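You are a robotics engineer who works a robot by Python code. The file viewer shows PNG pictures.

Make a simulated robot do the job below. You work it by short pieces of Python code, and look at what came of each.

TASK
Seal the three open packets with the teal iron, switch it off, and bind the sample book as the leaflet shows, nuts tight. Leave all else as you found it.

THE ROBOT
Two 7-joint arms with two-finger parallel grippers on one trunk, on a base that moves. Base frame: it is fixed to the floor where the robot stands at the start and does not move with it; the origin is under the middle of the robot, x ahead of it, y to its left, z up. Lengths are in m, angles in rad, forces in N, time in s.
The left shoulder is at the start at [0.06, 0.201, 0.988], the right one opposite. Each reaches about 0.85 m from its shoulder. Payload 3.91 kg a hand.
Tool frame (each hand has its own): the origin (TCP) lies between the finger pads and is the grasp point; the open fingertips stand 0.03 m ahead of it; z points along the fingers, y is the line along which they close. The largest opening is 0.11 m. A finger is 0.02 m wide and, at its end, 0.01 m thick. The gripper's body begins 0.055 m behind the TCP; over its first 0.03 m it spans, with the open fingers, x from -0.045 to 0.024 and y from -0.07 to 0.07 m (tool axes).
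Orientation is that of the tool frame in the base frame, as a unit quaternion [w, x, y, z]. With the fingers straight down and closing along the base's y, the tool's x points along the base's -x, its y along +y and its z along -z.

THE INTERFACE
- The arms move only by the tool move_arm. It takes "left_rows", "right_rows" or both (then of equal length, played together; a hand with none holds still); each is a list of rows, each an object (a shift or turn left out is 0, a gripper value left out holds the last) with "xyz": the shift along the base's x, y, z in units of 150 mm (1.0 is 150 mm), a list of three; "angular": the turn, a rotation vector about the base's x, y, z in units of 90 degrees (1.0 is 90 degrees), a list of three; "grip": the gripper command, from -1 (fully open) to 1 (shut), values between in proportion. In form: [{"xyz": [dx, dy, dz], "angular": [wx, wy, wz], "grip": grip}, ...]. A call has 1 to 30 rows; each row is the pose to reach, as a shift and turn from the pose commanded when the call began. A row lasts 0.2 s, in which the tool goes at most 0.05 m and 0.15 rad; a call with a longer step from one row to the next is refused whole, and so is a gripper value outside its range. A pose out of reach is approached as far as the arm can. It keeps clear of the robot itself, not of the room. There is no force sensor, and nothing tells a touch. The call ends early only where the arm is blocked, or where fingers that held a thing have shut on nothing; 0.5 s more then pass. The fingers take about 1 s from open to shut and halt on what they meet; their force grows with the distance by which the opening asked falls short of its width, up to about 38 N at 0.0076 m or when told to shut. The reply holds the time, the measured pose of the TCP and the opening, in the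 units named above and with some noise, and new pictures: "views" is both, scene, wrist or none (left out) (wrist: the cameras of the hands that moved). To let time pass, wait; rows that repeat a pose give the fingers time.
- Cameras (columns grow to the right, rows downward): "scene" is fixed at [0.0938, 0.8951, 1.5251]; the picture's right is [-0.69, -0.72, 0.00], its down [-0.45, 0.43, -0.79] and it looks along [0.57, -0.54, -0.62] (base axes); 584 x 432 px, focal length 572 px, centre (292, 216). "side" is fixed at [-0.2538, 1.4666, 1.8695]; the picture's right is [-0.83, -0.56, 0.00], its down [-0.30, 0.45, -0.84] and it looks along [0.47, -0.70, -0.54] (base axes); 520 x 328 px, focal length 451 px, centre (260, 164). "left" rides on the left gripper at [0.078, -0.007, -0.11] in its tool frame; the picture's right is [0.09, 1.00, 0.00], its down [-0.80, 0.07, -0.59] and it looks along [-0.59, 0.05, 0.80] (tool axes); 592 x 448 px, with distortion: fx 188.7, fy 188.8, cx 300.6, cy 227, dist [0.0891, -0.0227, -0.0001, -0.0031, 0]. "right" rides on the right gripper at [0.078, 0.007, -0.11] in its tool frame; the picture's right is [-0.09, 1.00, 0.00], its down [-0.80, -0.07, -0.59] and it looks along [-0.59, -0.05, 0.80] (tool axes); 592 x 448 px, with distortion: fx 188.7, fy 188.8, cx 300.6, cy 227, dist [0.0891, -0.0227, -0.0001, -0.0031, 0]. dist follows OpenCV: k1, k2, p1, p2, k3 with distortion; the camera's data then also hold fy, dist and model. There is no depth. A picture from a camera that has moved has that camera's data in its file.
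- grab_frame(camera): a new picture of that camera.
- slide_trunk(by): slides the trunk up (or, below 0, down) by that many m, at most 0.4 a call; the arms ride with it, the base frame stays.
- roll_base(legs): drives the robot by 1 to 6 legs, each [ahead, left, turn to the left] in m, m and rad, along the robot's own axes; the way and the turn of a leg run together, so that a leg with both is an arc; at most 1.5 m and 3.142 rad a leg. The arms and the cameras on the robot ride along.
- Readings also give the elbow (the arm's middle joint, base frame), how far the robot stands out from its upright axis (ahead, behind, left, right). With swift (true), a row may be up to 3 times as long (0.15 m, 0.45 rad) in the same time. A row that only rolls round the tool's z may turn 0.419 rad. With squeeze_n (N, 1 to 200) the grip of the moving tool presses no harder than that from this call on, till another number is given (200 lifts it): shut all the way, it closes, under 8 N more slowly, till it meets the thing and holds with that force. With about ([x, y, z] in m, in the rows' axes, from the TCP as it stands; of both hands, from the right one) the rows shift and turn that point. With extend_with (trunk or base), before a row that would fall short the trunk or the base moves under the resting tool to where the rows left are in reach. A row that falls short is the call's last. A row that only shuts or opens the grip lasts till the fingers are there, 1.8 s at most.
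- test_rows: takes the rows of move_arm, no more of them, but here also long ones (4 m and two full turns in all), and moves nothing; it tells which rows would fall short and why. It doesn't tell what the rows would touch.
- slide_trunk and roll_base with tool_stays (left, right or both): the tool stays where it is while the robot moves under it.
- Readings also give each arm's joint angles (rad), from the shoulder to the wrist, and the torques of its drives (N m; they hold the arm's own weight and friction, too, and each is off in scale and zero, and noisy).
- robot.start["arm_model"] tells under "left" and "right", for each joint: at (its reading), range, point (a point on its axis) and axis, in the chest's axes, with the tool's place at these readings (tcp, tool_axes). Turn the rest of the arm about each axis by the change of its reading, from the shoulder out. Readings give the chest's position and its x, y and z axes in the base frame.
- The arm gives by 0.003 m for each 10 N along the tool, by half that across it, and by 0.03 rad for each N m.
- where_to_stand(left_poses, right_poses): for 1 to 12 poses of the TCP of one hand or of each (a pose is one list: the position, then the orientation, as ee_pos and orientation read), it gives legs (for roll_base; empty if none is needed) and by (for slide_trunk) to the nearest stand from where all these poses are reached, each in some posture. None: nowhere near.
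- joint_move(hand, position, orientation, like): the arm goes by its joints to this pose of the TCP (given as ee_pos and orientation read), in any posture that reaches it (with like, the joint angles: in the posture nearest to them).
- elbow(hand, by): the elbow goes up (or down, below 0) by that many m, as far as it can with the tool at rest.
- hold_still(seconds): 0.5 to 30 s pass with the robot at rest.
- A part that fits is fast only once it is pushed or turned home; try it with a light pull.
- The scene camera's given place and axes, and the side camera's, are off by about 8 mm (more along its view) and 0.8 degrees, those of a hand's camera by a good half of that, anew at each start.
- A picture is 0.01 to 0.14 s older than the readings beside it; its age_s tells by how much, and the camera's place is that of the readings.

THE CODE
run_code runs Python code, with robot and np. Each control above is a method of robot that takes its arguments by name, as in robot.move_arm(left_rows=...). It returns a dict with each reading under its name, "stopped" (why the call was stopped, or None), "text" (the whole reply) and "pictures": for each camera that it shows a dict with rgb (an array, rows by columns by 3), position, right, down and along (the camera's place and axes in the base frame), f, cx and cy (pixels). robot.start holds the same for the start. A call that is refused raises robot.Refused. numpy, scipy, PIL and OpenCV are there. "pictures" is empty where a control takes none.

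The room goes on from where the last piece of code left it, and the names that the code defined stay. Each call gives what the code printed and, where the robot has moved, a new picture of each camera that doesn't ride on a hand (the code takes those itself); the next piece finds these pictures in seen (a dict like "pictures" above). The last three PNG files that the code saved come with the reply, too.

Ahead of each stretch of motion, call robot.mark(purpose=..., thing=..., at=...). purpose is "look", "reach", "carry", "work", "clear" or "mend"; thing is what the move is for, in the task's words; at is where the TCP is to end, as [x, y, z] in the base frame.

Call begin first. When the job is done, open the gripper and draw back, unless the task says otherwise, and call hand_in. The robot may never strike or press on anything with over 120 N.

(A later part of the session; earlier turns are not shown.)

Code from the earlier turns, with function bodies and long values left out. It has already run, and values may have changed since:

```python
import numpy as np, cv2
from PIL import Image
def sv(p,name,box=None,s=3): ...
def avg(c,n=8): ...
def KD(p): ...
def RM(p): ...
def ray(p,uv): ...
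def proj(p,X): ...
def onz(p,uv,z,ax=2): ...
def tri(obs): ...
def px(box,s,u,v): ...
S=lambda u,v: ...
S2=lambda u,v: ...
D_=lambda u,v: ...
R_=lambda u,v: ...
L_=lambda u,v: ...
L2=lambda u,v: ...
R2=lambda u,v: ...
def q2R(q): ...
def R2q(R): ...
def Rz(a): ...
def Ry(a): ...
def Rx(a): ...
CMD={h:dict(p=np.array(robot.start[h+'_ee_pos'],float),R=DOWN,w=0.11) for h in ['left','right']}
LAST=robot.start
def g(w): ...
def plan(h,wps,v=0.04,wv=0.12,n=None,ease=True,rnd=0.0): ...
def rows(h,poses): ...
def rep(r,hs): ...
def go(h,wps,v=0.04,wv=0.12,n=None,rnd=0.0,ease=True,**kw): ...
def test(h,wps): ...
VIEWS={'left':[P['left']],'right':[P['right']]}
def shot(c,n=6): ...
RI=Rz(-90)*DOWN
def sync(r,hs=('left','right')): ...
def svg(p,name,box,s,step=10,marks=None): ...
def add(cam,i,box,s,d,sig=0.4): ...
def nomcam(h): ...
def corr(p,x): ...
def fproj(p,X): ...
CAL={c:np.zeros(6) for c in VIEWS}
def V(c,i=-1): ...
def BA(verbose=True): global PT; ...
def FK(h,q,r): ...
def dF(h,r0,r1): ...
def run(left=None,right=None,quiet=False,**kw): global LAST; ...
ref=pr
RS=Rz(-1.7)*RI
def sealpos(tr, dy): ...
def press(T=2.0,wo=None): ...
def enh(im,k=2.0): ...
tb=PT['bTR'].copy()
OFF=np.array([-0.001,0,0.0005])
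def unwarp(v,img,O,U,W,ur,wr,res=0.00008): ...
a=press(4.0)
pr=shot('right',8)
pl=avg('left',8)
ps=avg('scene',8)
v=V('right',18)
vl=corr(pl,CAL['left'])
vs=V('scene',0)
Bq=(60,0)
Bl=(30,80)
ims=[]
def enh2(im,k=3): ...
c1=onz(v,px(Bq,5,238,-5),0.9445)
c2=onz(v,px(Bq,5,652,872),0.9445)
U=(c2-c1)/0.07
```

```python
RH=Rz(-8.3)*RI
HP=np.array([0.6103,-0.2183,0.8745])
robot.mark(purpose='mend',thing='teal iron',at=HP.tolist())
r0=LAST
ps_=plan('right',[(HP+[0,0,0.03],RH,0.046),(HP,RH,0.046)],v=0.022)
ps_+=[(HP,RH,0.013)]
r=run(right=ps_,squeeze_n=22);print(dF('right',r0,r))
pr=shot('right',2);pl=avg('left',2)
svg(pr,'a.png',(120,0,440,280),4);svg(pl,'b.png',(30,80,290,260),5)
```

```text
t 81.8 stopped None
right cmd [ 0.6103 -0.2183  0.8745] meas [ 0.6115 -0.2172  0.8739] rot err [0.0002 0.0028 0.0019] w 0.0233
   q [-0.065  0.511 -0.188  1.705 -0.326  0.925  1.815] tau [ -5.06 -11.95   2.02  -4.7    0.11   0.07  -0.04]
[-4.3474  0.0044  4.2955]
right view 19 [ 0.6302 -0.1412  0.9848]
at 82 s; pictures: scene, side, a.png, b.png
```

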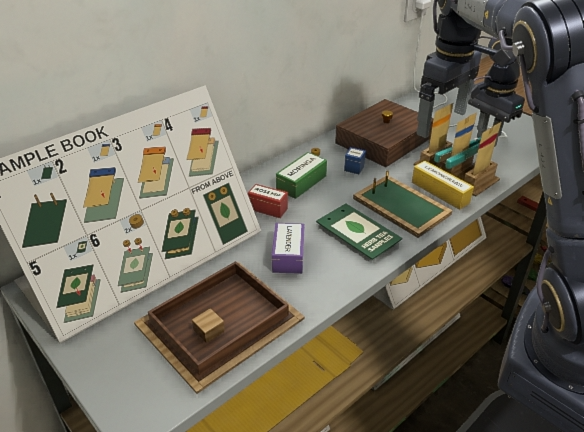

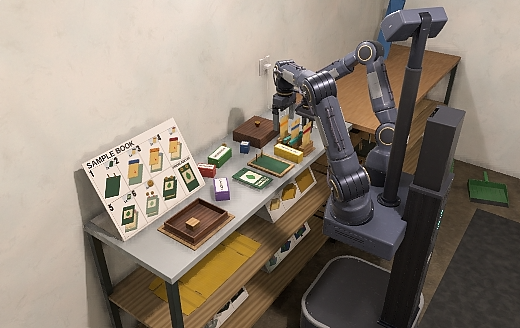

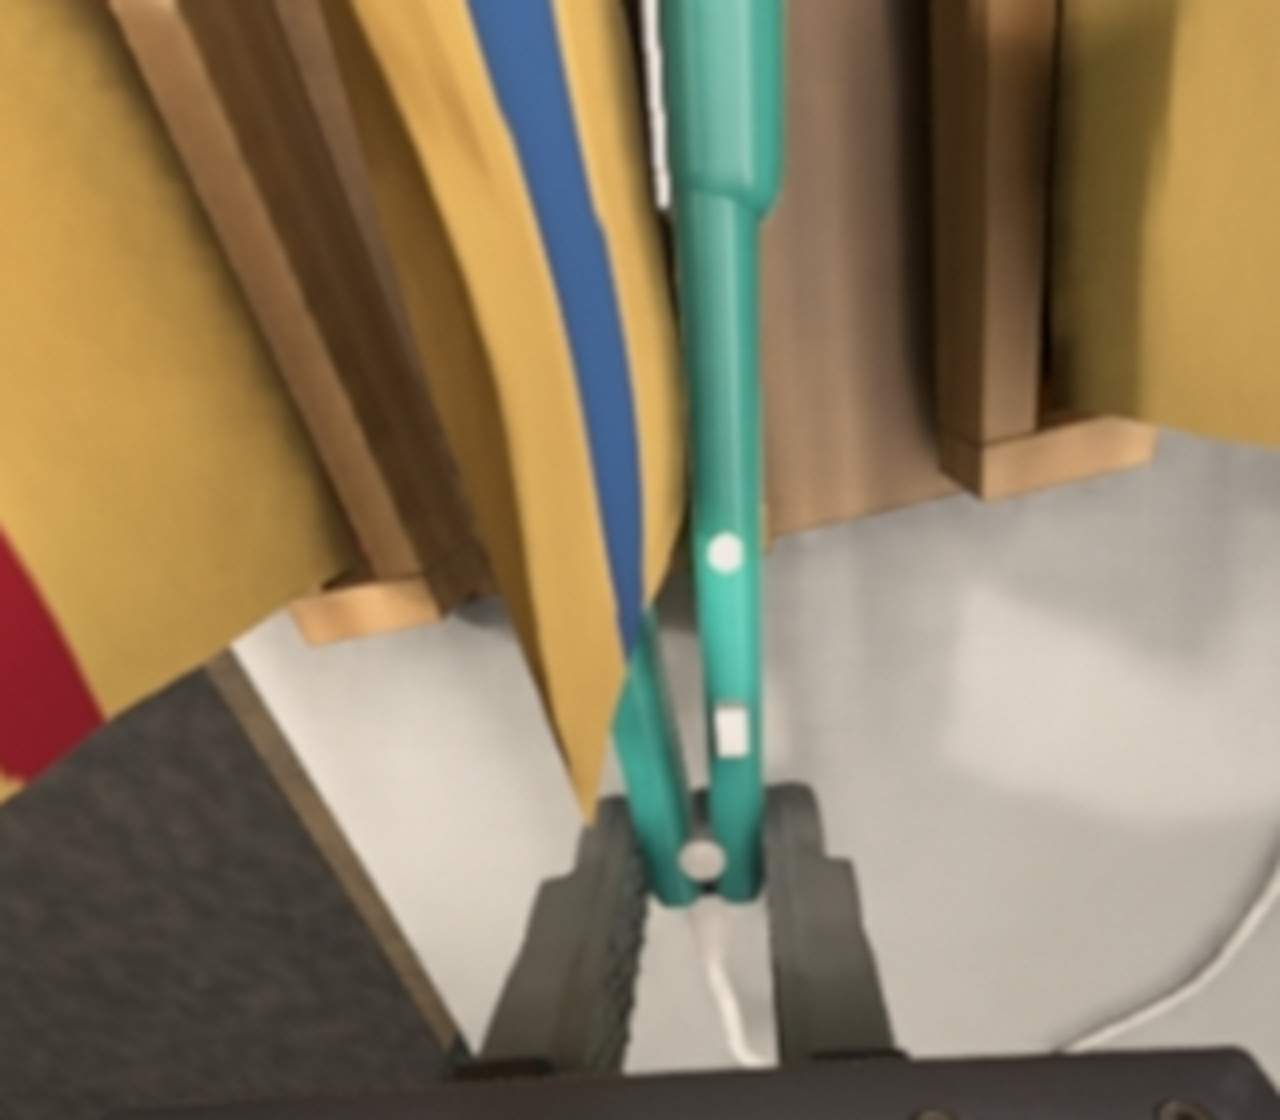

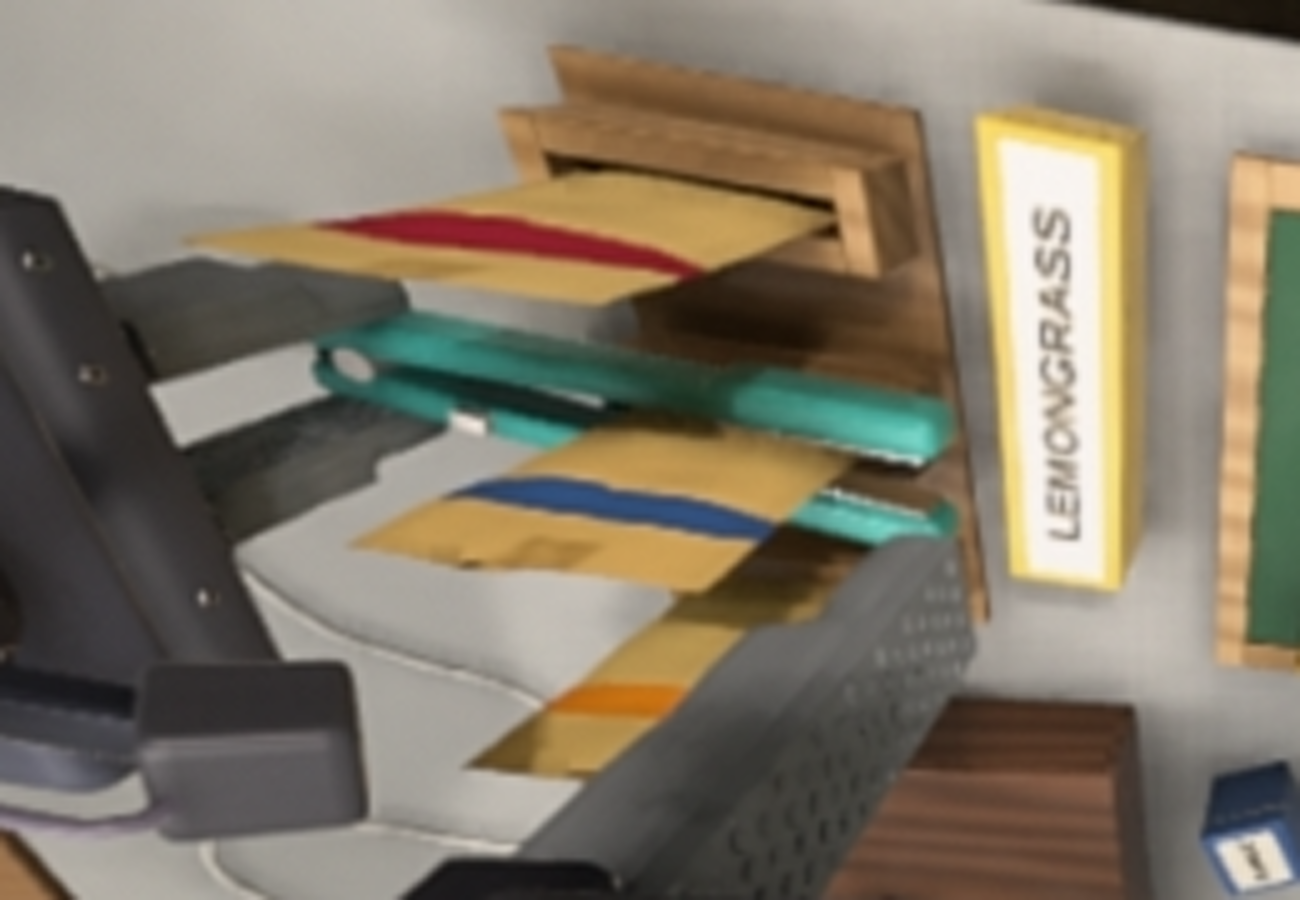

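```python
robot.mark(purpose='mend',thing='teal iron',at=[0.60,-0.375,0.852])
ps_=[(np.array([0.6135,-0.223,0.8775]),Rz(-6)*RI,0.013),(np.array([0.6175,-0.234,0.879]),Rz(-3)*RI,0.013),(np.array([0.619,-0.255,0.880]),RS,0.013),(np.array([0.6185,-0.28,0.880]),RS,0.013),(np.array([0.6175,-0.305,0.880]),RS,0.013),(np.array([0.6165,-0.33,0.879]),RS,0.013),(np.array([0.611,-0.352,0.872]),RS,0.013),(np.array([0.604,-0.368,0.86]),RS,0.013),(np.array([0.60,-0.375,0.852]),RS,0.013)]
r=run(right=ps_)
pr=shot('right',2);pl=avg('left',4);ps=avg('scene',4)
sv(pr,'a.png',s=2);svg(pl,'b.png',(0,80,290,260),5);svg(ps,'c.png',(400,80,540,210),9)
```

```text
t 84.7 stopped None
right cmd [ 0.6   -0.375  0.852] meas [ 0.6032 -0.374   0.854 ] rot err [-0.0014  0.0014 -0.0043] w 0.0233
   q [ 0.29   0.531 -0.204  1.546 -0.262  0.932  1.29 ] tau [ -5.36 -13.3    1.56  -5.23   0.07   0.02   0.05]
right view 20 [ 0.6119 -0.297   0.9639]
at 85 s; pictures: scene, side, a.png, b.png, c.png
```

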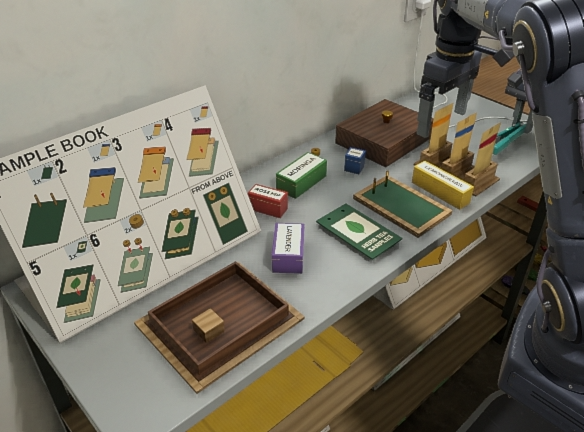

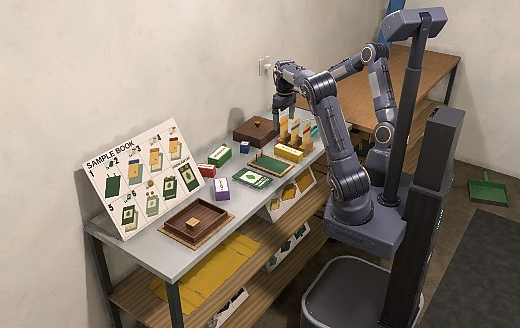

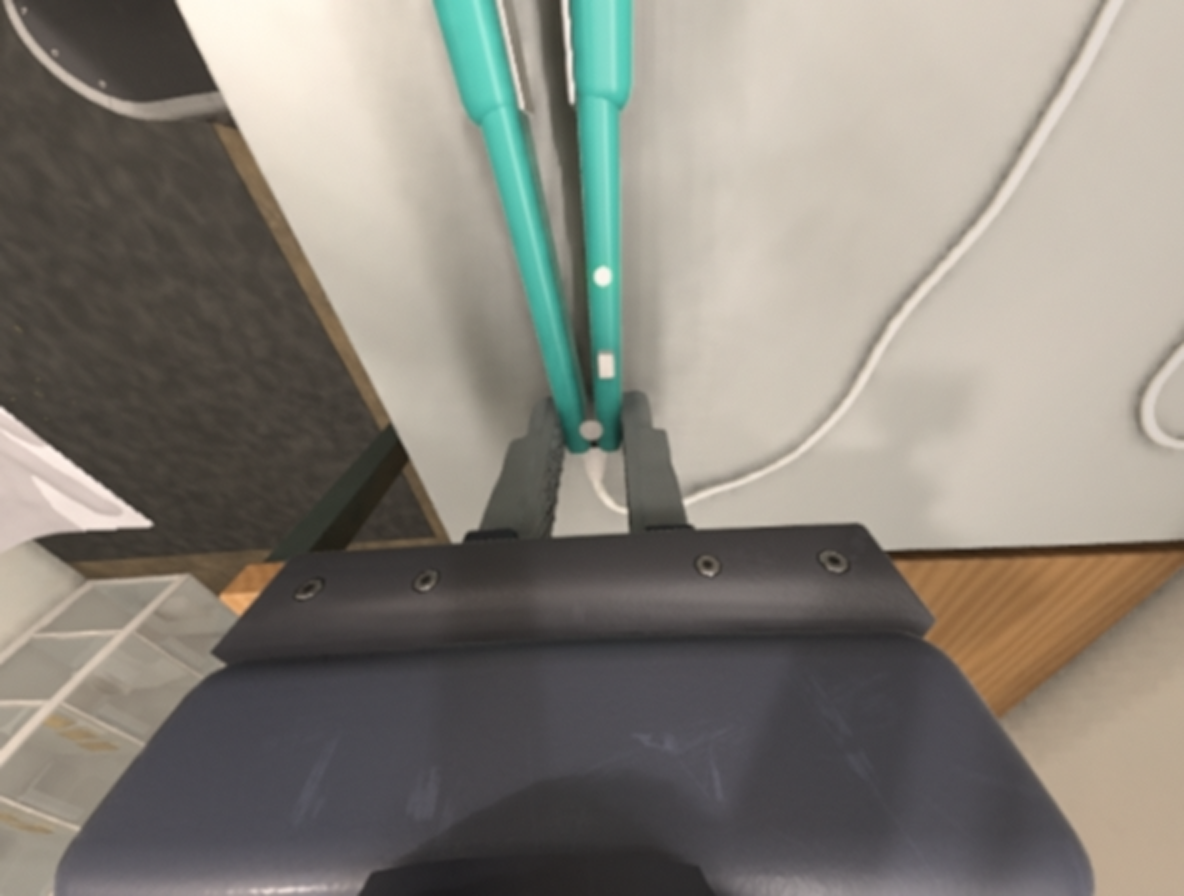

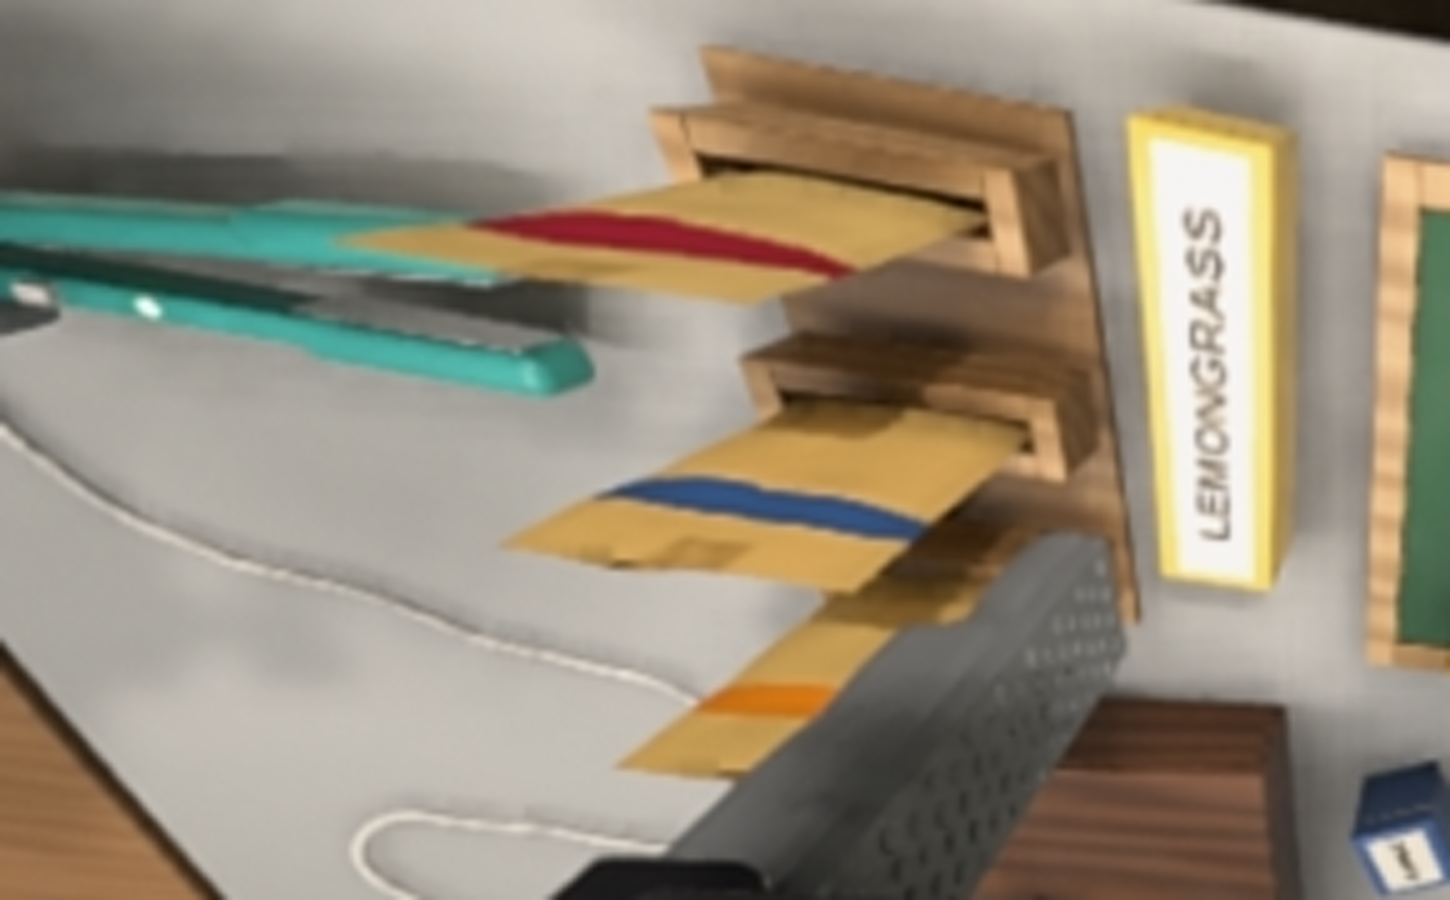

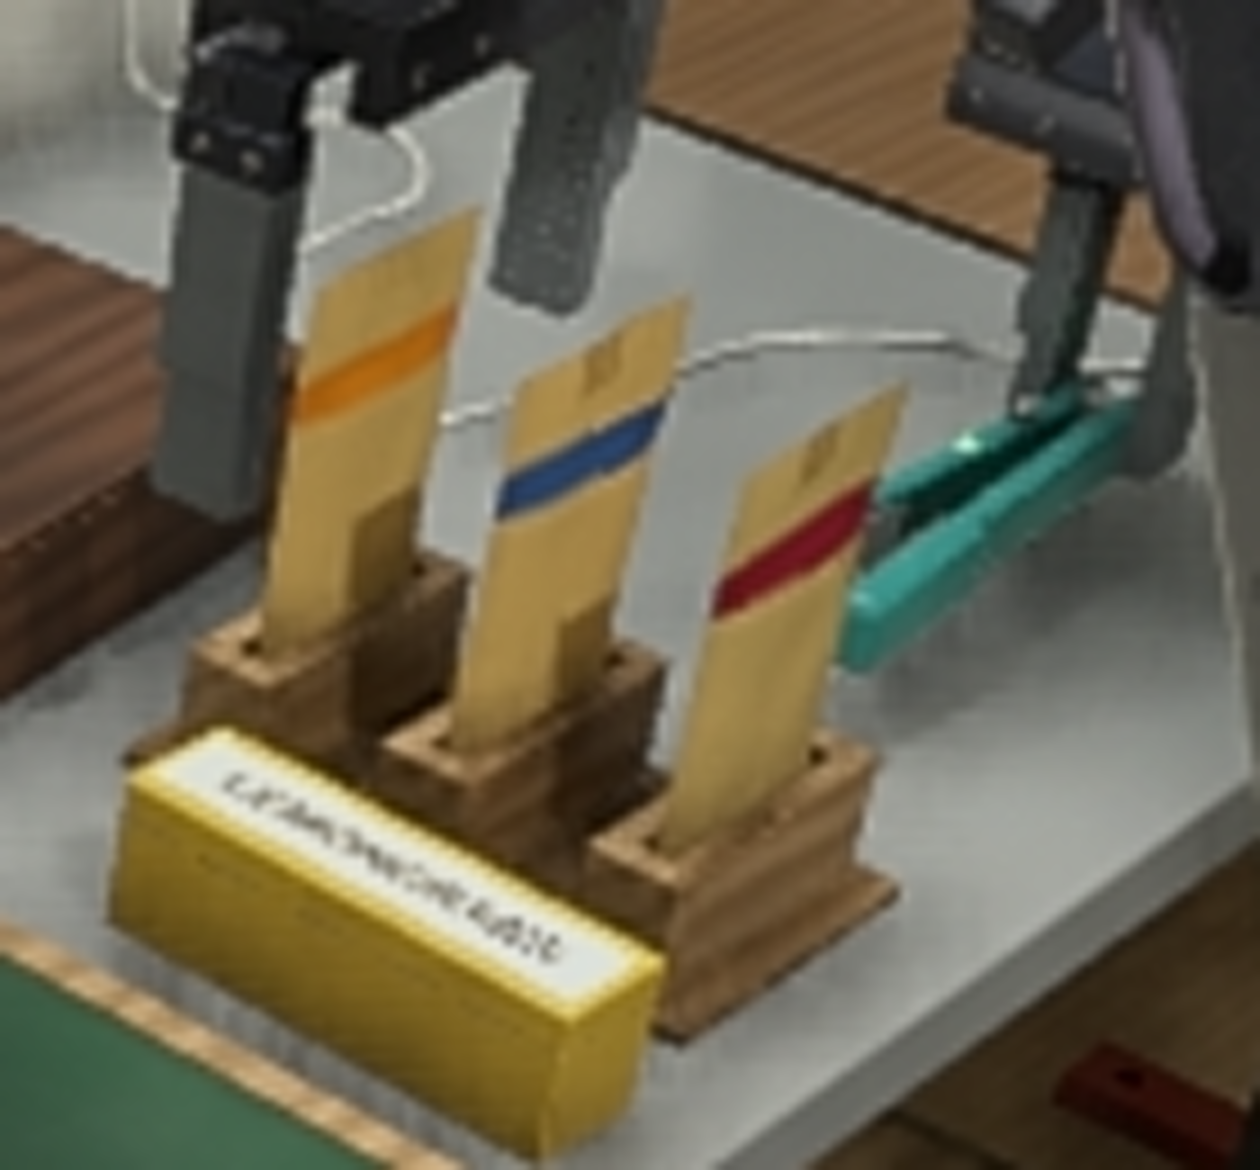

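```python
robot.mark(purpose='mend',thing='teal iron',at=[0.599,-0.377,0.8315])
r0=LAST
SP=np.array([0.599,-0.377,0.8312])
r=go('right',[(SP,RS)],v=0.008);print(dF('right',r0,r))
svg(VIEWS['right'][19],'a.png',(0,0,592,260),3)
svg(VIEWS['right'][19],'b.png',(180,0,320,140),10)
```

```text
t 85.8 stopped None
right cmd [ 0.599  -0.377   0.8312] meas [ 0.6014 -0.3752  0.8344] rot err [-0.0014 -0.0014 -0.0014] w 0.0233
   q [ 0.305  0.562 -0.209  1.559 -0.26   0.881  1.283] tau [-3.67 -9.93  1.41 -4.02 -0.01 -0.19  0.04]
[ 1.4834 -1.1323 -8.6172]
at 86 s; pictures: scene, side, a.png, b.png
```

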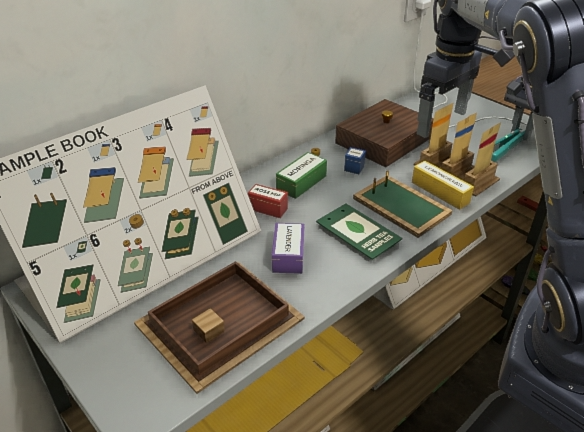

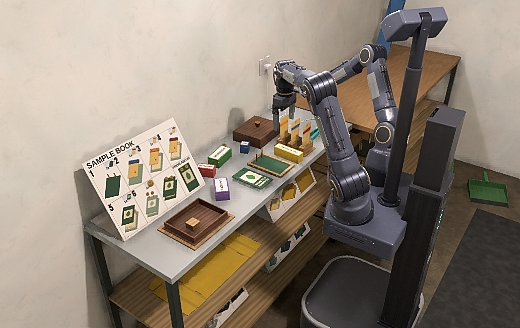

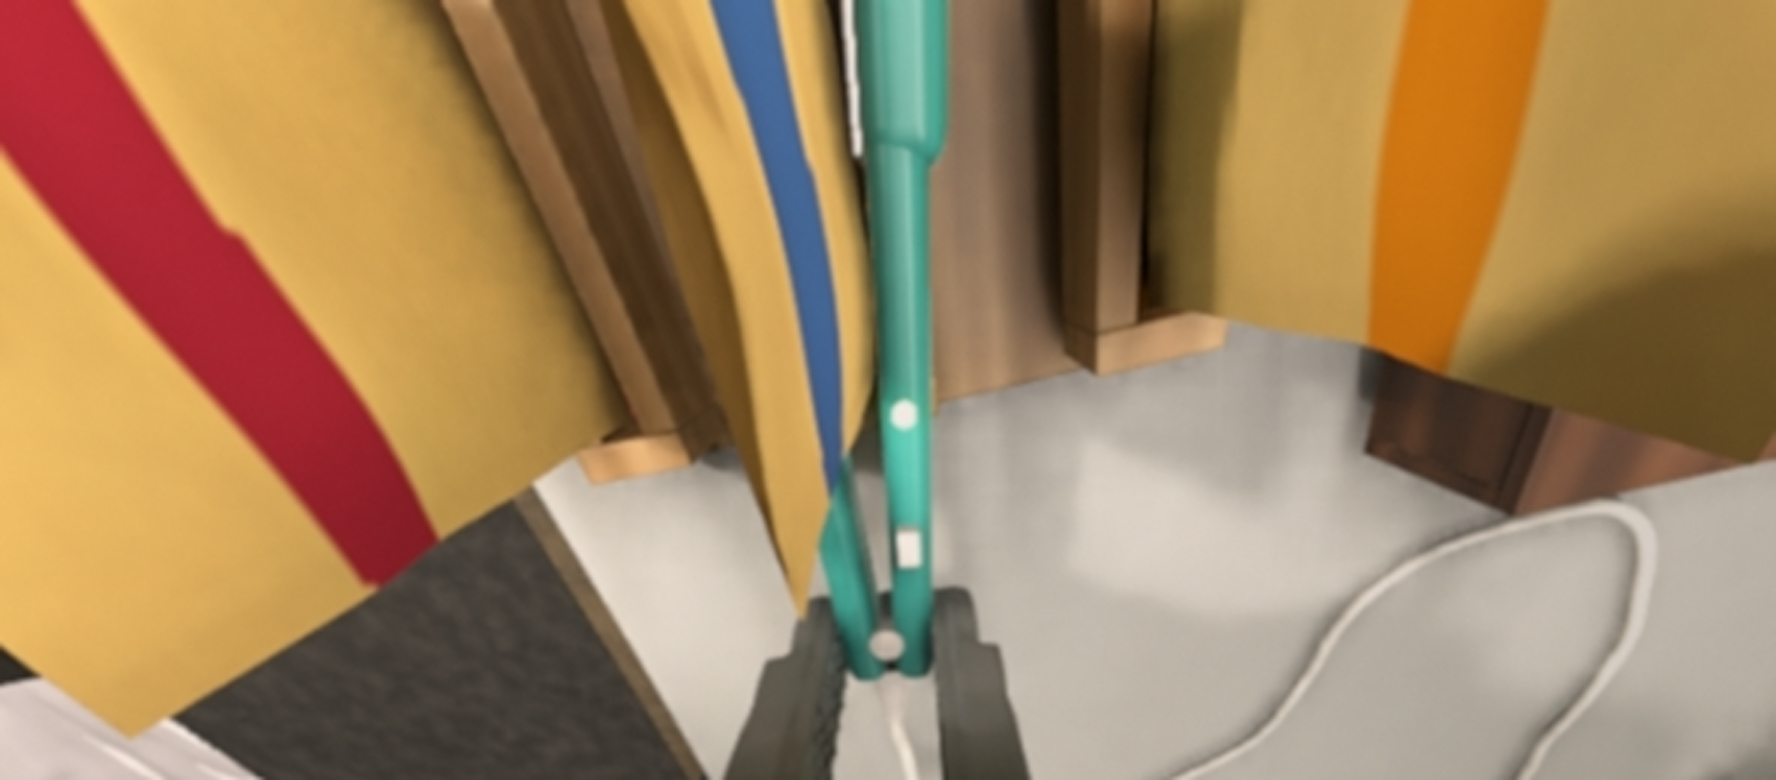

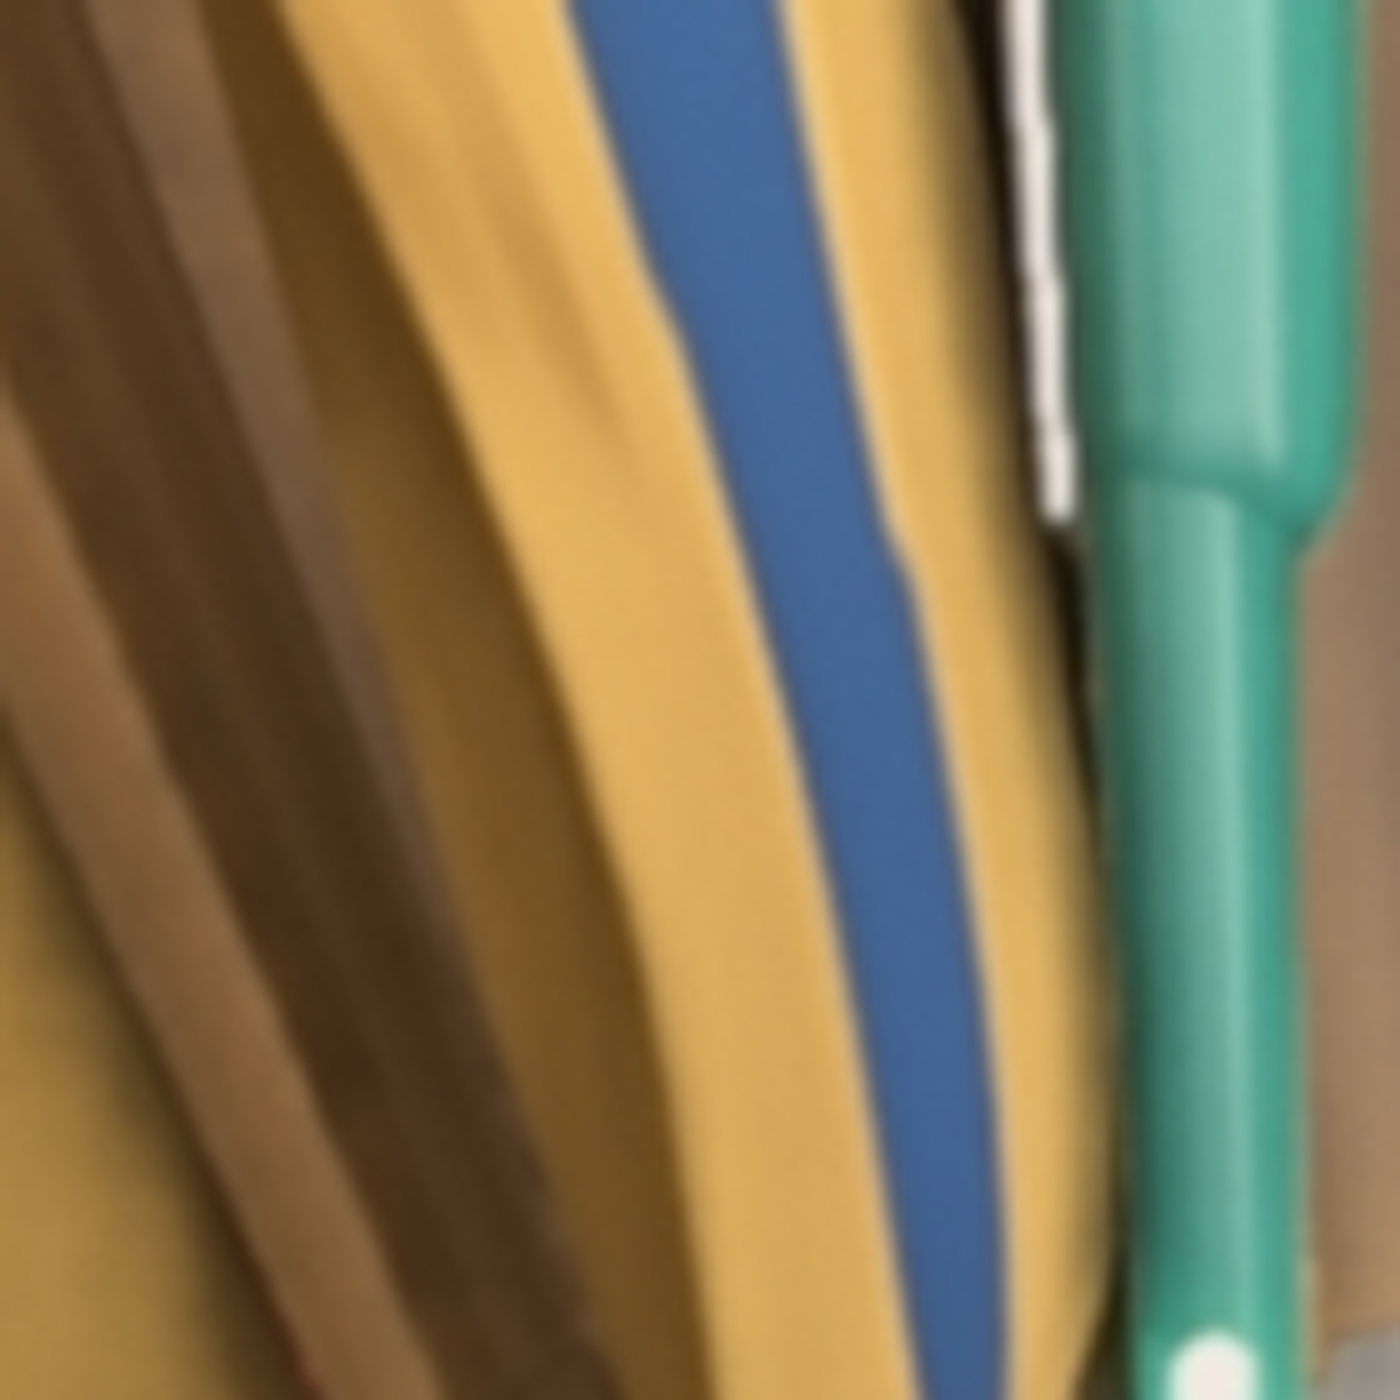

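```python
v=V('right',19)
print('corner',onz(v,px((0,0),3,803,620),0.945))
for a_,b_ in [((275,0),(200,0)),((450,400),(320,400)),((590,770),(425,770)),((665,1080),(520,1080)),((715,1400),(600,1330))]:
    print(onz(v,px((180,0),10,*a_),0.945),onz(v,px((180,0),10,*b_),0.945))
pr=shot('right',3);v=V('right')
hg=onz(v,px((0,0),2,591,430),0.825);psN=onz(v,px((0,0),2,522,111),0.822);psF=onz(v,px((0,0),2,572,103),0.822);print(hg,psN,psF)
svg(pr,'a.png',(200,0,380,240),5,marks=fproj(v,[hg,psN,psF]))
Image.fromarray(np.hstack([svg(VIEWS['right'][18],None,(370,0,440,170),8),svg(VIEWS['right'][17],None,(345,80,415,250),8)])).save('b.png')
```

```text
corner [ 0.6218 -0.1605  0.945 ]
[ 0.6249 -0.1289  0.945 ] [ 0.6239 -0.1287  0.945 ]
[ 0.6253 -0.1328  0.945 ] [ 0.6235 -0.1324  0.945 ]
[ 0.6255 -0.137   0.945 ] [ 0.6229 -0.1365  0.945 ]
[ 0.625 -0.141  0.945] [ 0.6225 -0.1405  0.945 ]
[ 0.6238 -0.1459  0.945 ] [ 0.6222 -0.1443  0.945 ]
right view 21 [ 0.6102 -0.2975  0.9462]
[ 0.6009 -0.372   0.825 ] [ 0.5969 -0.2837  0.822 ] [ 0.6089 -0.2837  0.822 ]
at 86 s; pictures: a.png, b.png
```

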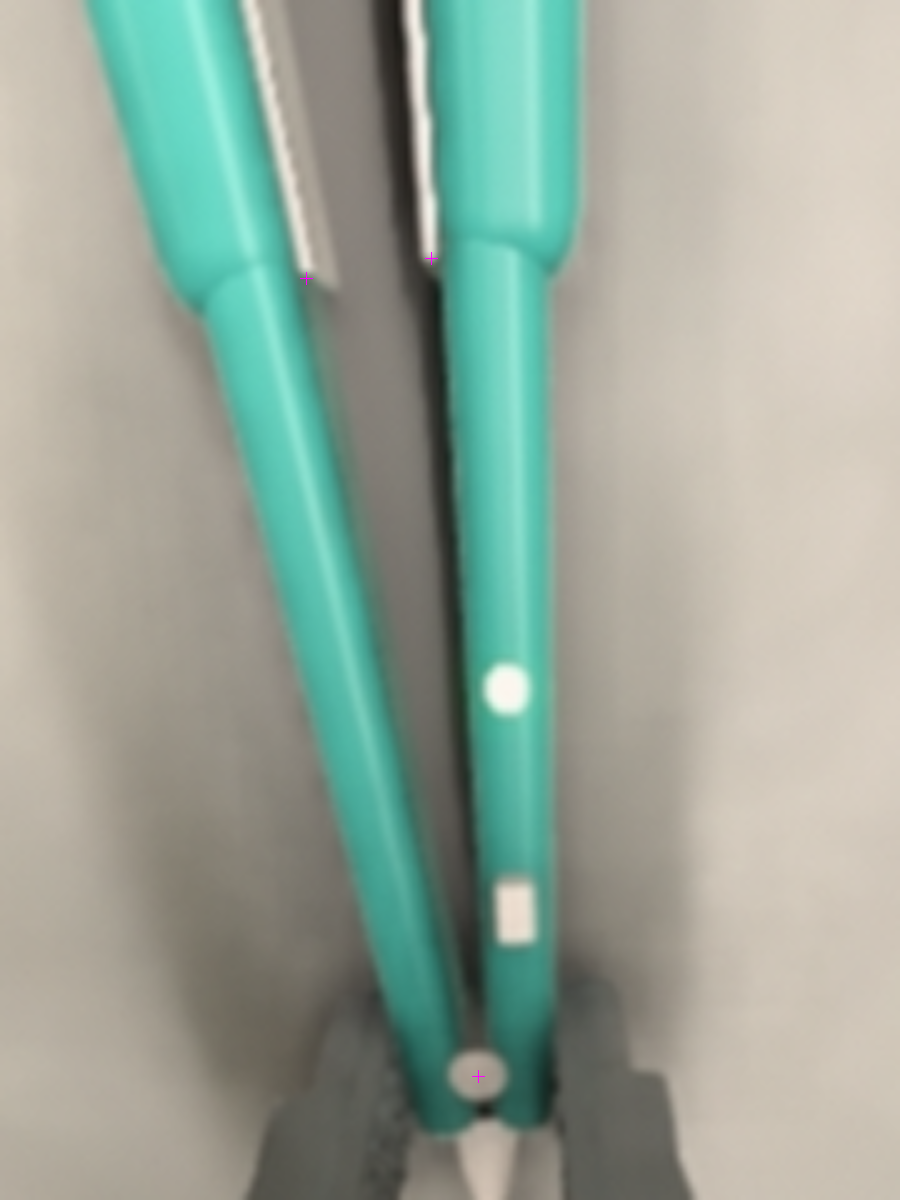

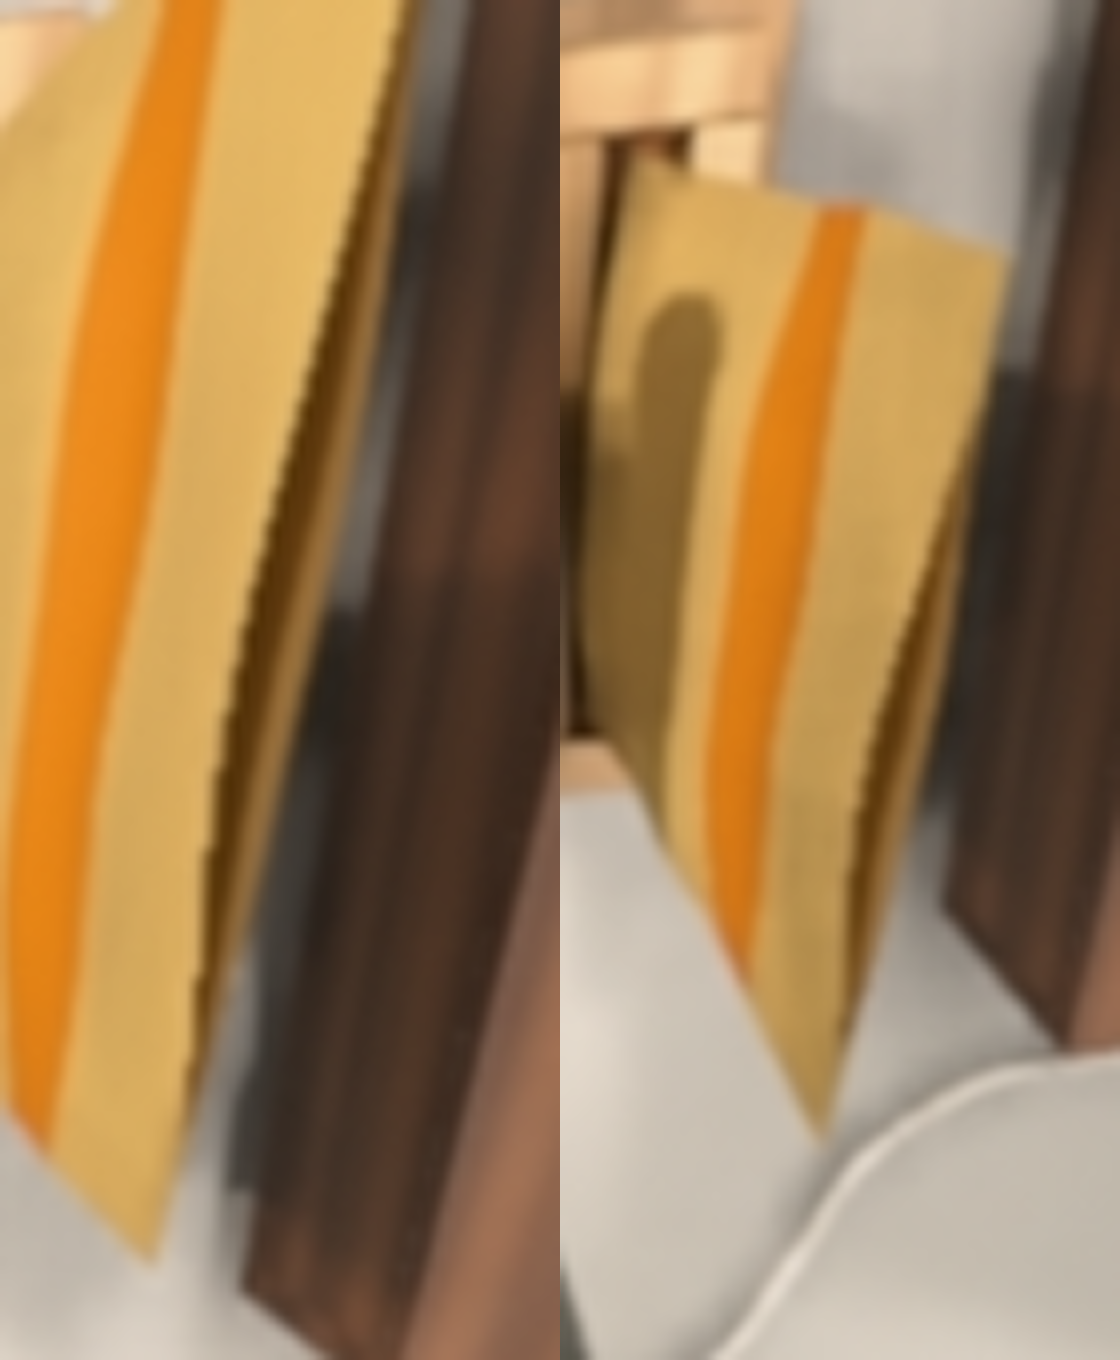

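```python
GP=np.array([0.6005,-0.3028,0.8310])
robot.mark(purpose='mend',thing='teal iron',at=GP.tolist())
r=run(right=[(SP,RS,0.047)],squeeze_n=200,quiet=True)
ps_=plan('right',[(SP+[0,0.015,0.004],RS),(GP+[0,-0.012,0.003],RS),(GP,RS)],v=0.02)
r=run(right=ps_+[(GP,RS,0.0297)])
pr=shot('right',3)
a=svg(ref,None,(220,70,350,280),6);b=svg(pr,None,(220,70,350,280),6);Image.fromarray(np.hstack([a,b])).save('b.png')
```

```text
t 88.7 stopped None
right cmd [ 0.6005 -0.3028  0.831 ] meas [ 0.6005 -0.3026  0.8299] rot err [-0.0014  0.0014 -0.0043] w 0.0302
   q [ 0.159  0.548 -0.201  1.693 -0.316  0.819  1.491] tau [ -4.75 -12.91   1.73  -4.54   0.    -0.03  -0.01]
right view 22 [ 0.6118 -0.2251  0.9405]
at 89 s; pictures: scene, side, b.png
```

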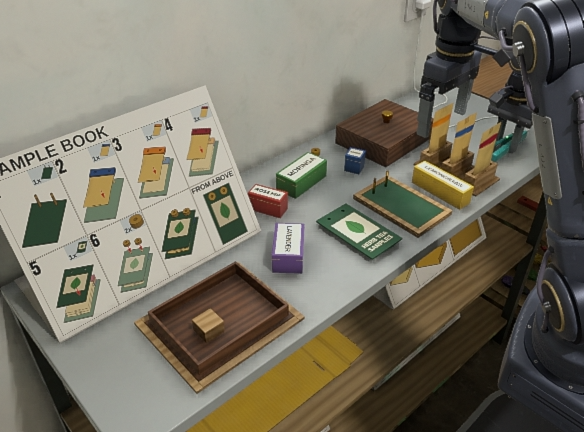

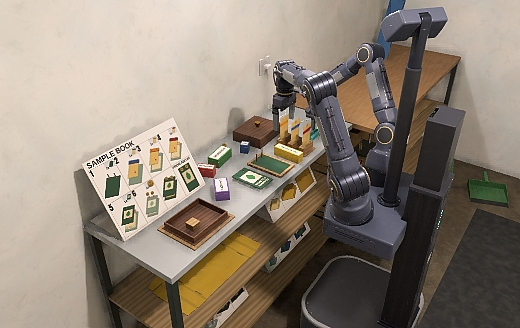

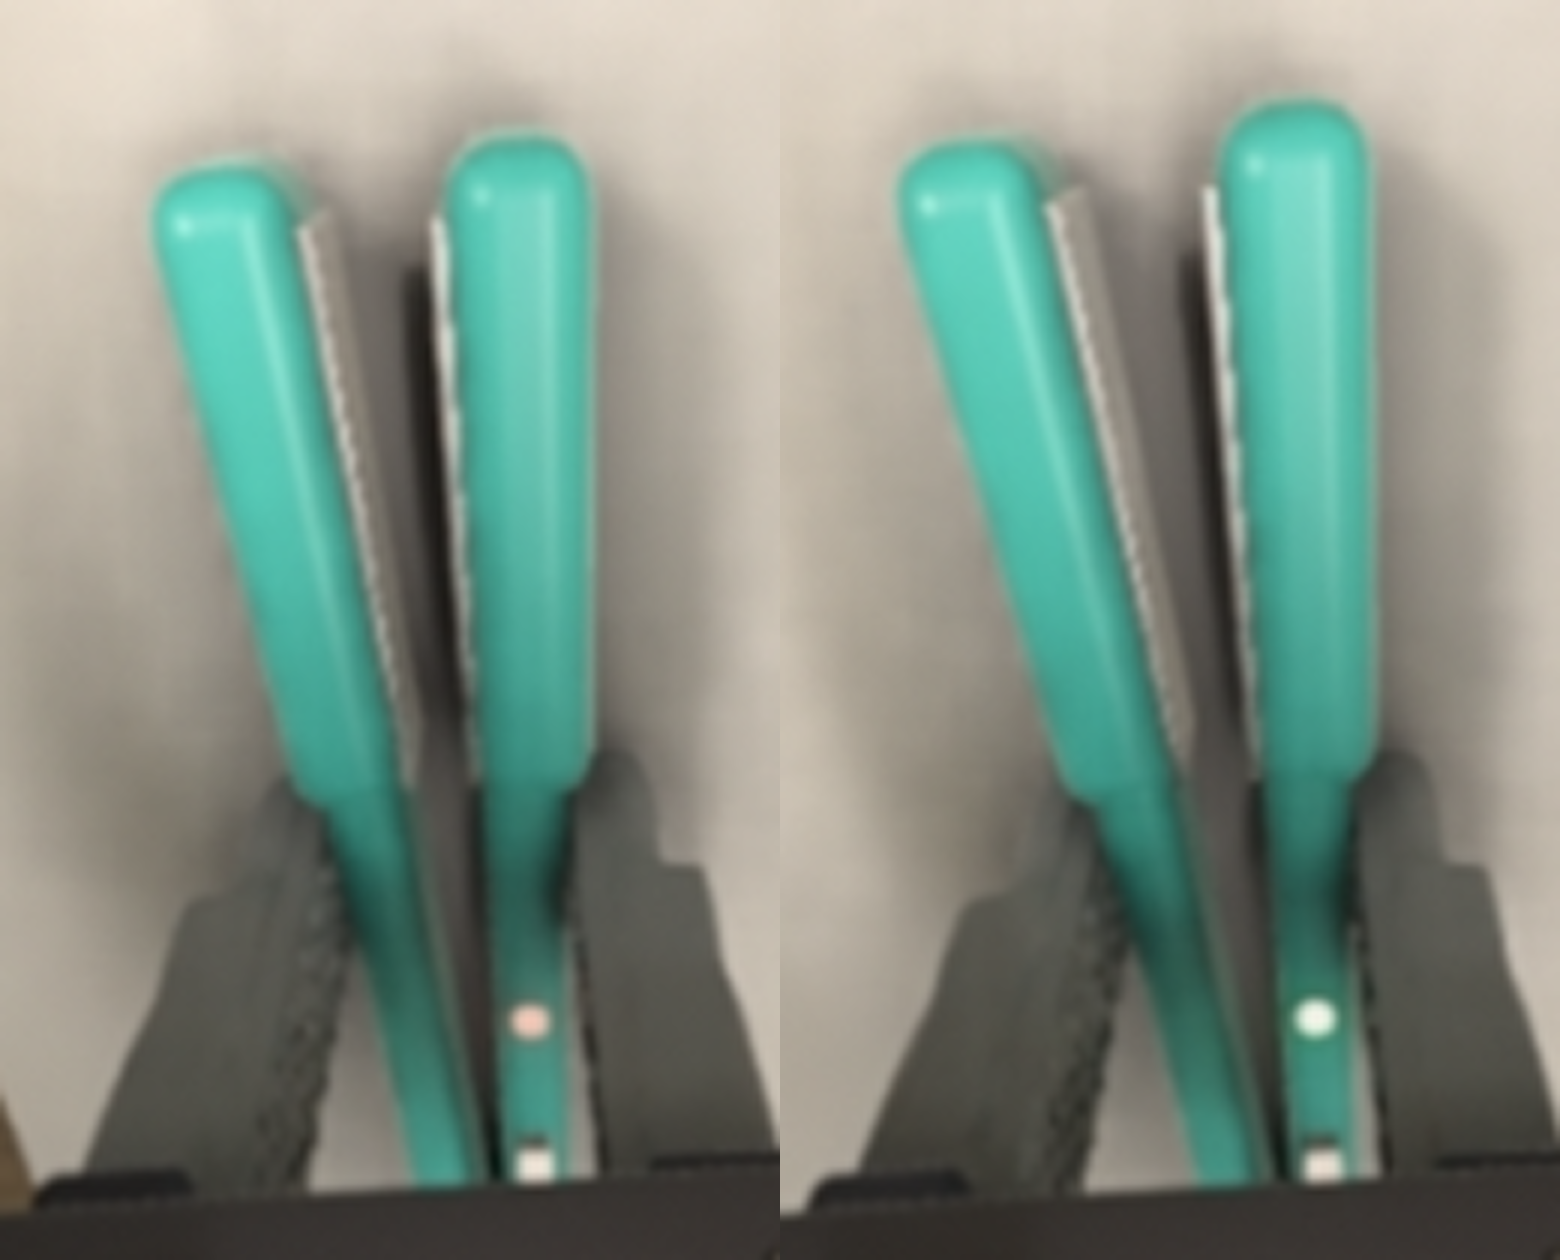

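```python
ref=pr
robot.mark(purpose='mend',thing='teal iron',at=GP.tolist())
def grip(w,sq=None,h='right'):
    global LAST
    kw={} if sq is None else dict(squeeze_n=sq)
    r=robot.move_arm(**{h+'_rows':[{'grip':g(w)}]},**kw);CMD[h]['w']=w;LAST=r
    if r['stopped']:
        print(r['stopped'])
        if 'measured one' in r['stopped']: sync(r,[h])
    print('  grip',w,sq,'->',r[h+'_gripper_width'],'t',r['time']);return r
grip(0.014,20);a=avg('right',1)
grip(0.014,2);b=avg('right',1)
r=robot.hold_still(seconds=0.5);print(r['right_gripper_width'])
Image.fromarray(np.hstack([svg(x,None,(220,70,350,280),6) for x in (a,b)])).save('a.png')
```

```text
grip 0.014 20 -> 0.023 t 89.5
  grip 0.014 2 -> 0.0233 t 90.5
0.0234
at 91 s; pictures: scene, side, a.png
```

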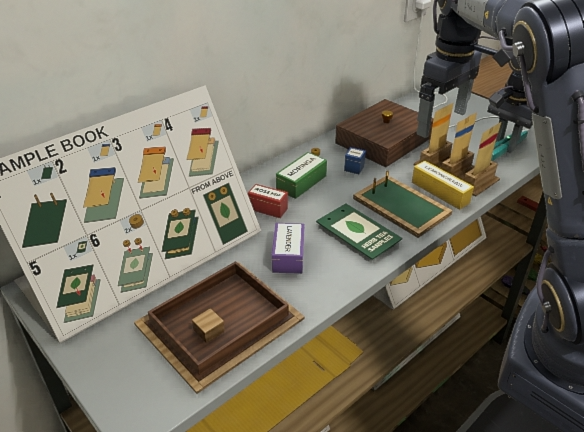

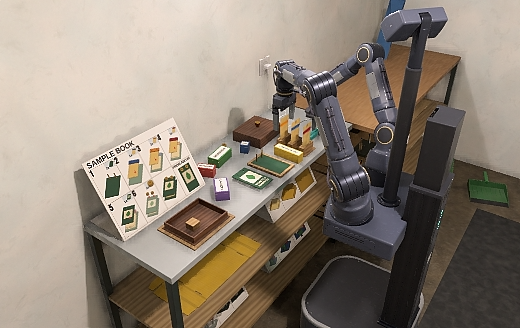

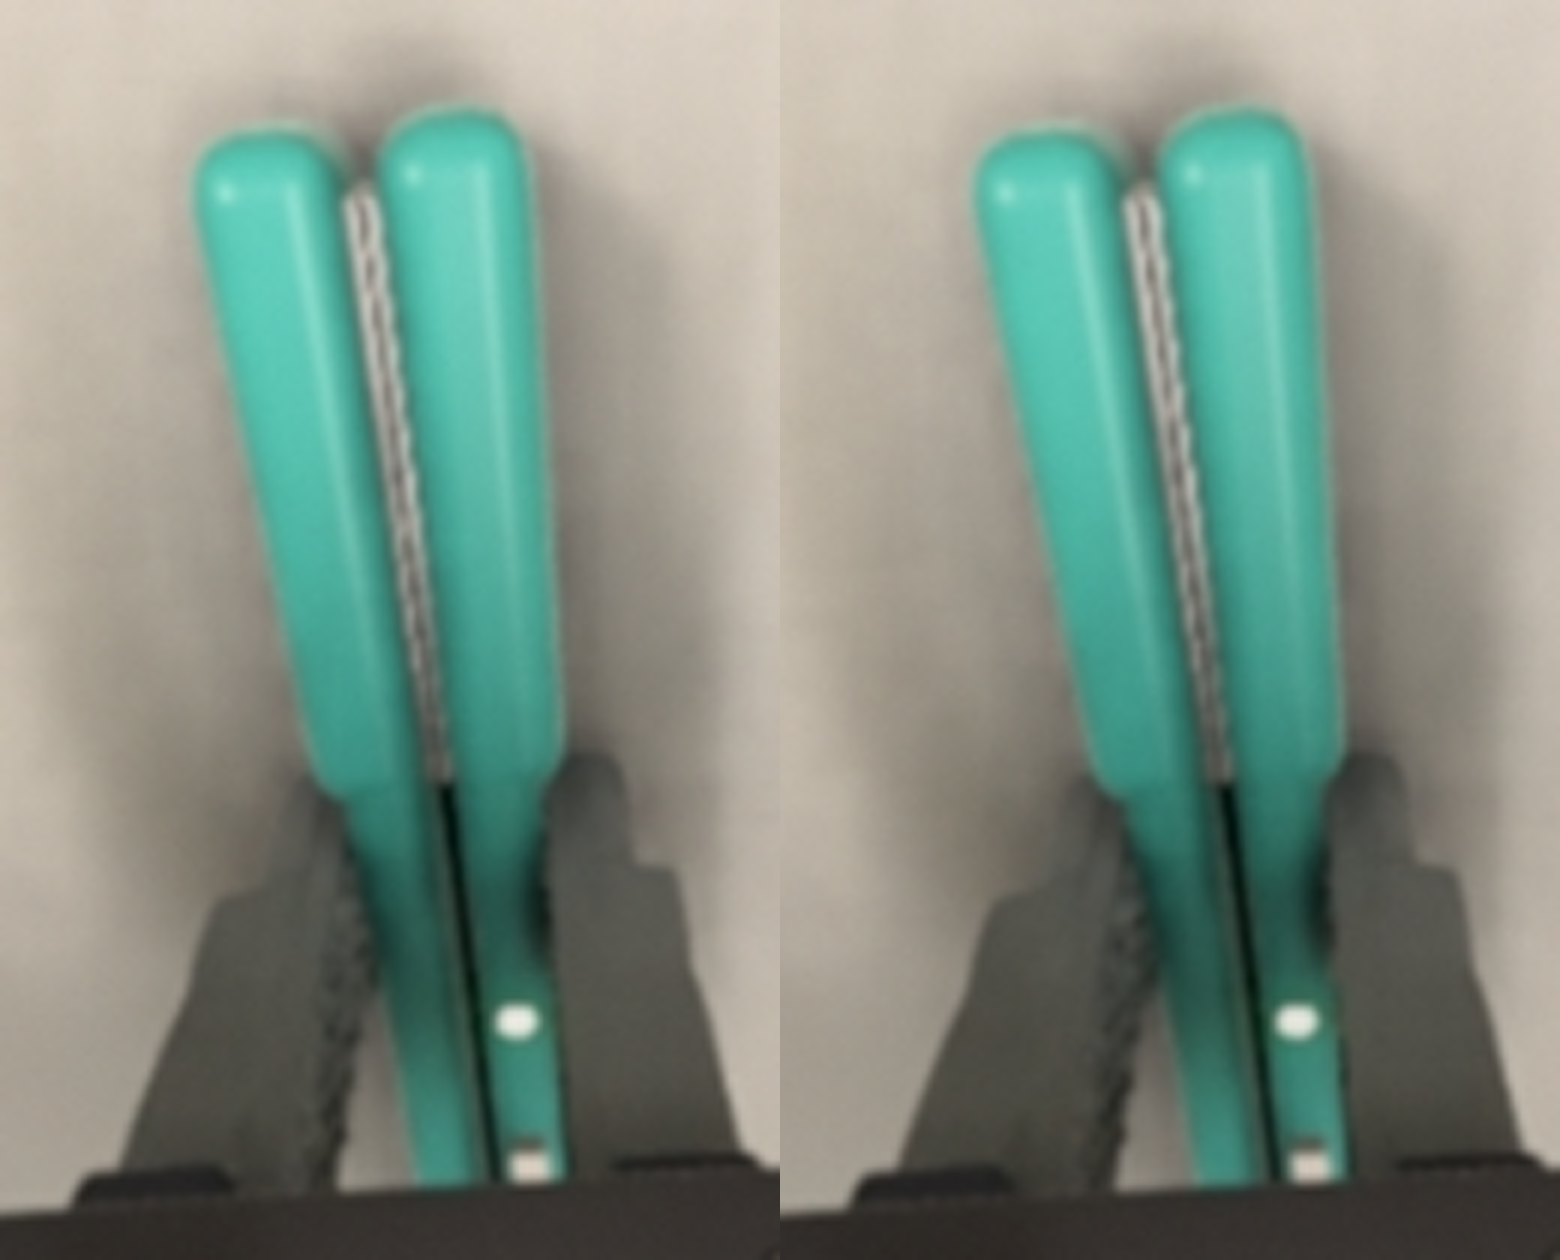

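```python
grip(0.0265,6);a=avg('right',1)
grip(0.0296,6);b=avg('right',1)
Image.fromarray(np.hstack([svg(x,None,(220,70,350,280),5) for x in (ref,a,b)])).save('a.png')
print(LAST['text'][-400:])
```

```text
grip 0.0265 6 -> 0.0345 t 92.0
  grip 0.0296 6 -> 0.0295 t 92.6
, -11.99, 1.76, -4.88, 0.03, 0.05, 0.07]
right_elbow: [0.3717, -0.2753, 1.2493]
right joints allow a turn about the tool's z of: [2.618, -5.061]
trunk travel left (down, up): [-0.432, 0.158]
robot x, y, heading: [0.1383, 0.0493, 0.008]
stands out: [0.519, 0.287, 0.298, 0.4]
chest position: [0.1398, 0.0491, 0.9881]
chest axes: [[1.0, 0.0038, -0.0019], [-0.0038, 1.0, 0.0008], [0.0019, -0.0008, 1.0]]
at 93 s; pictures: scene, side, a.png
```

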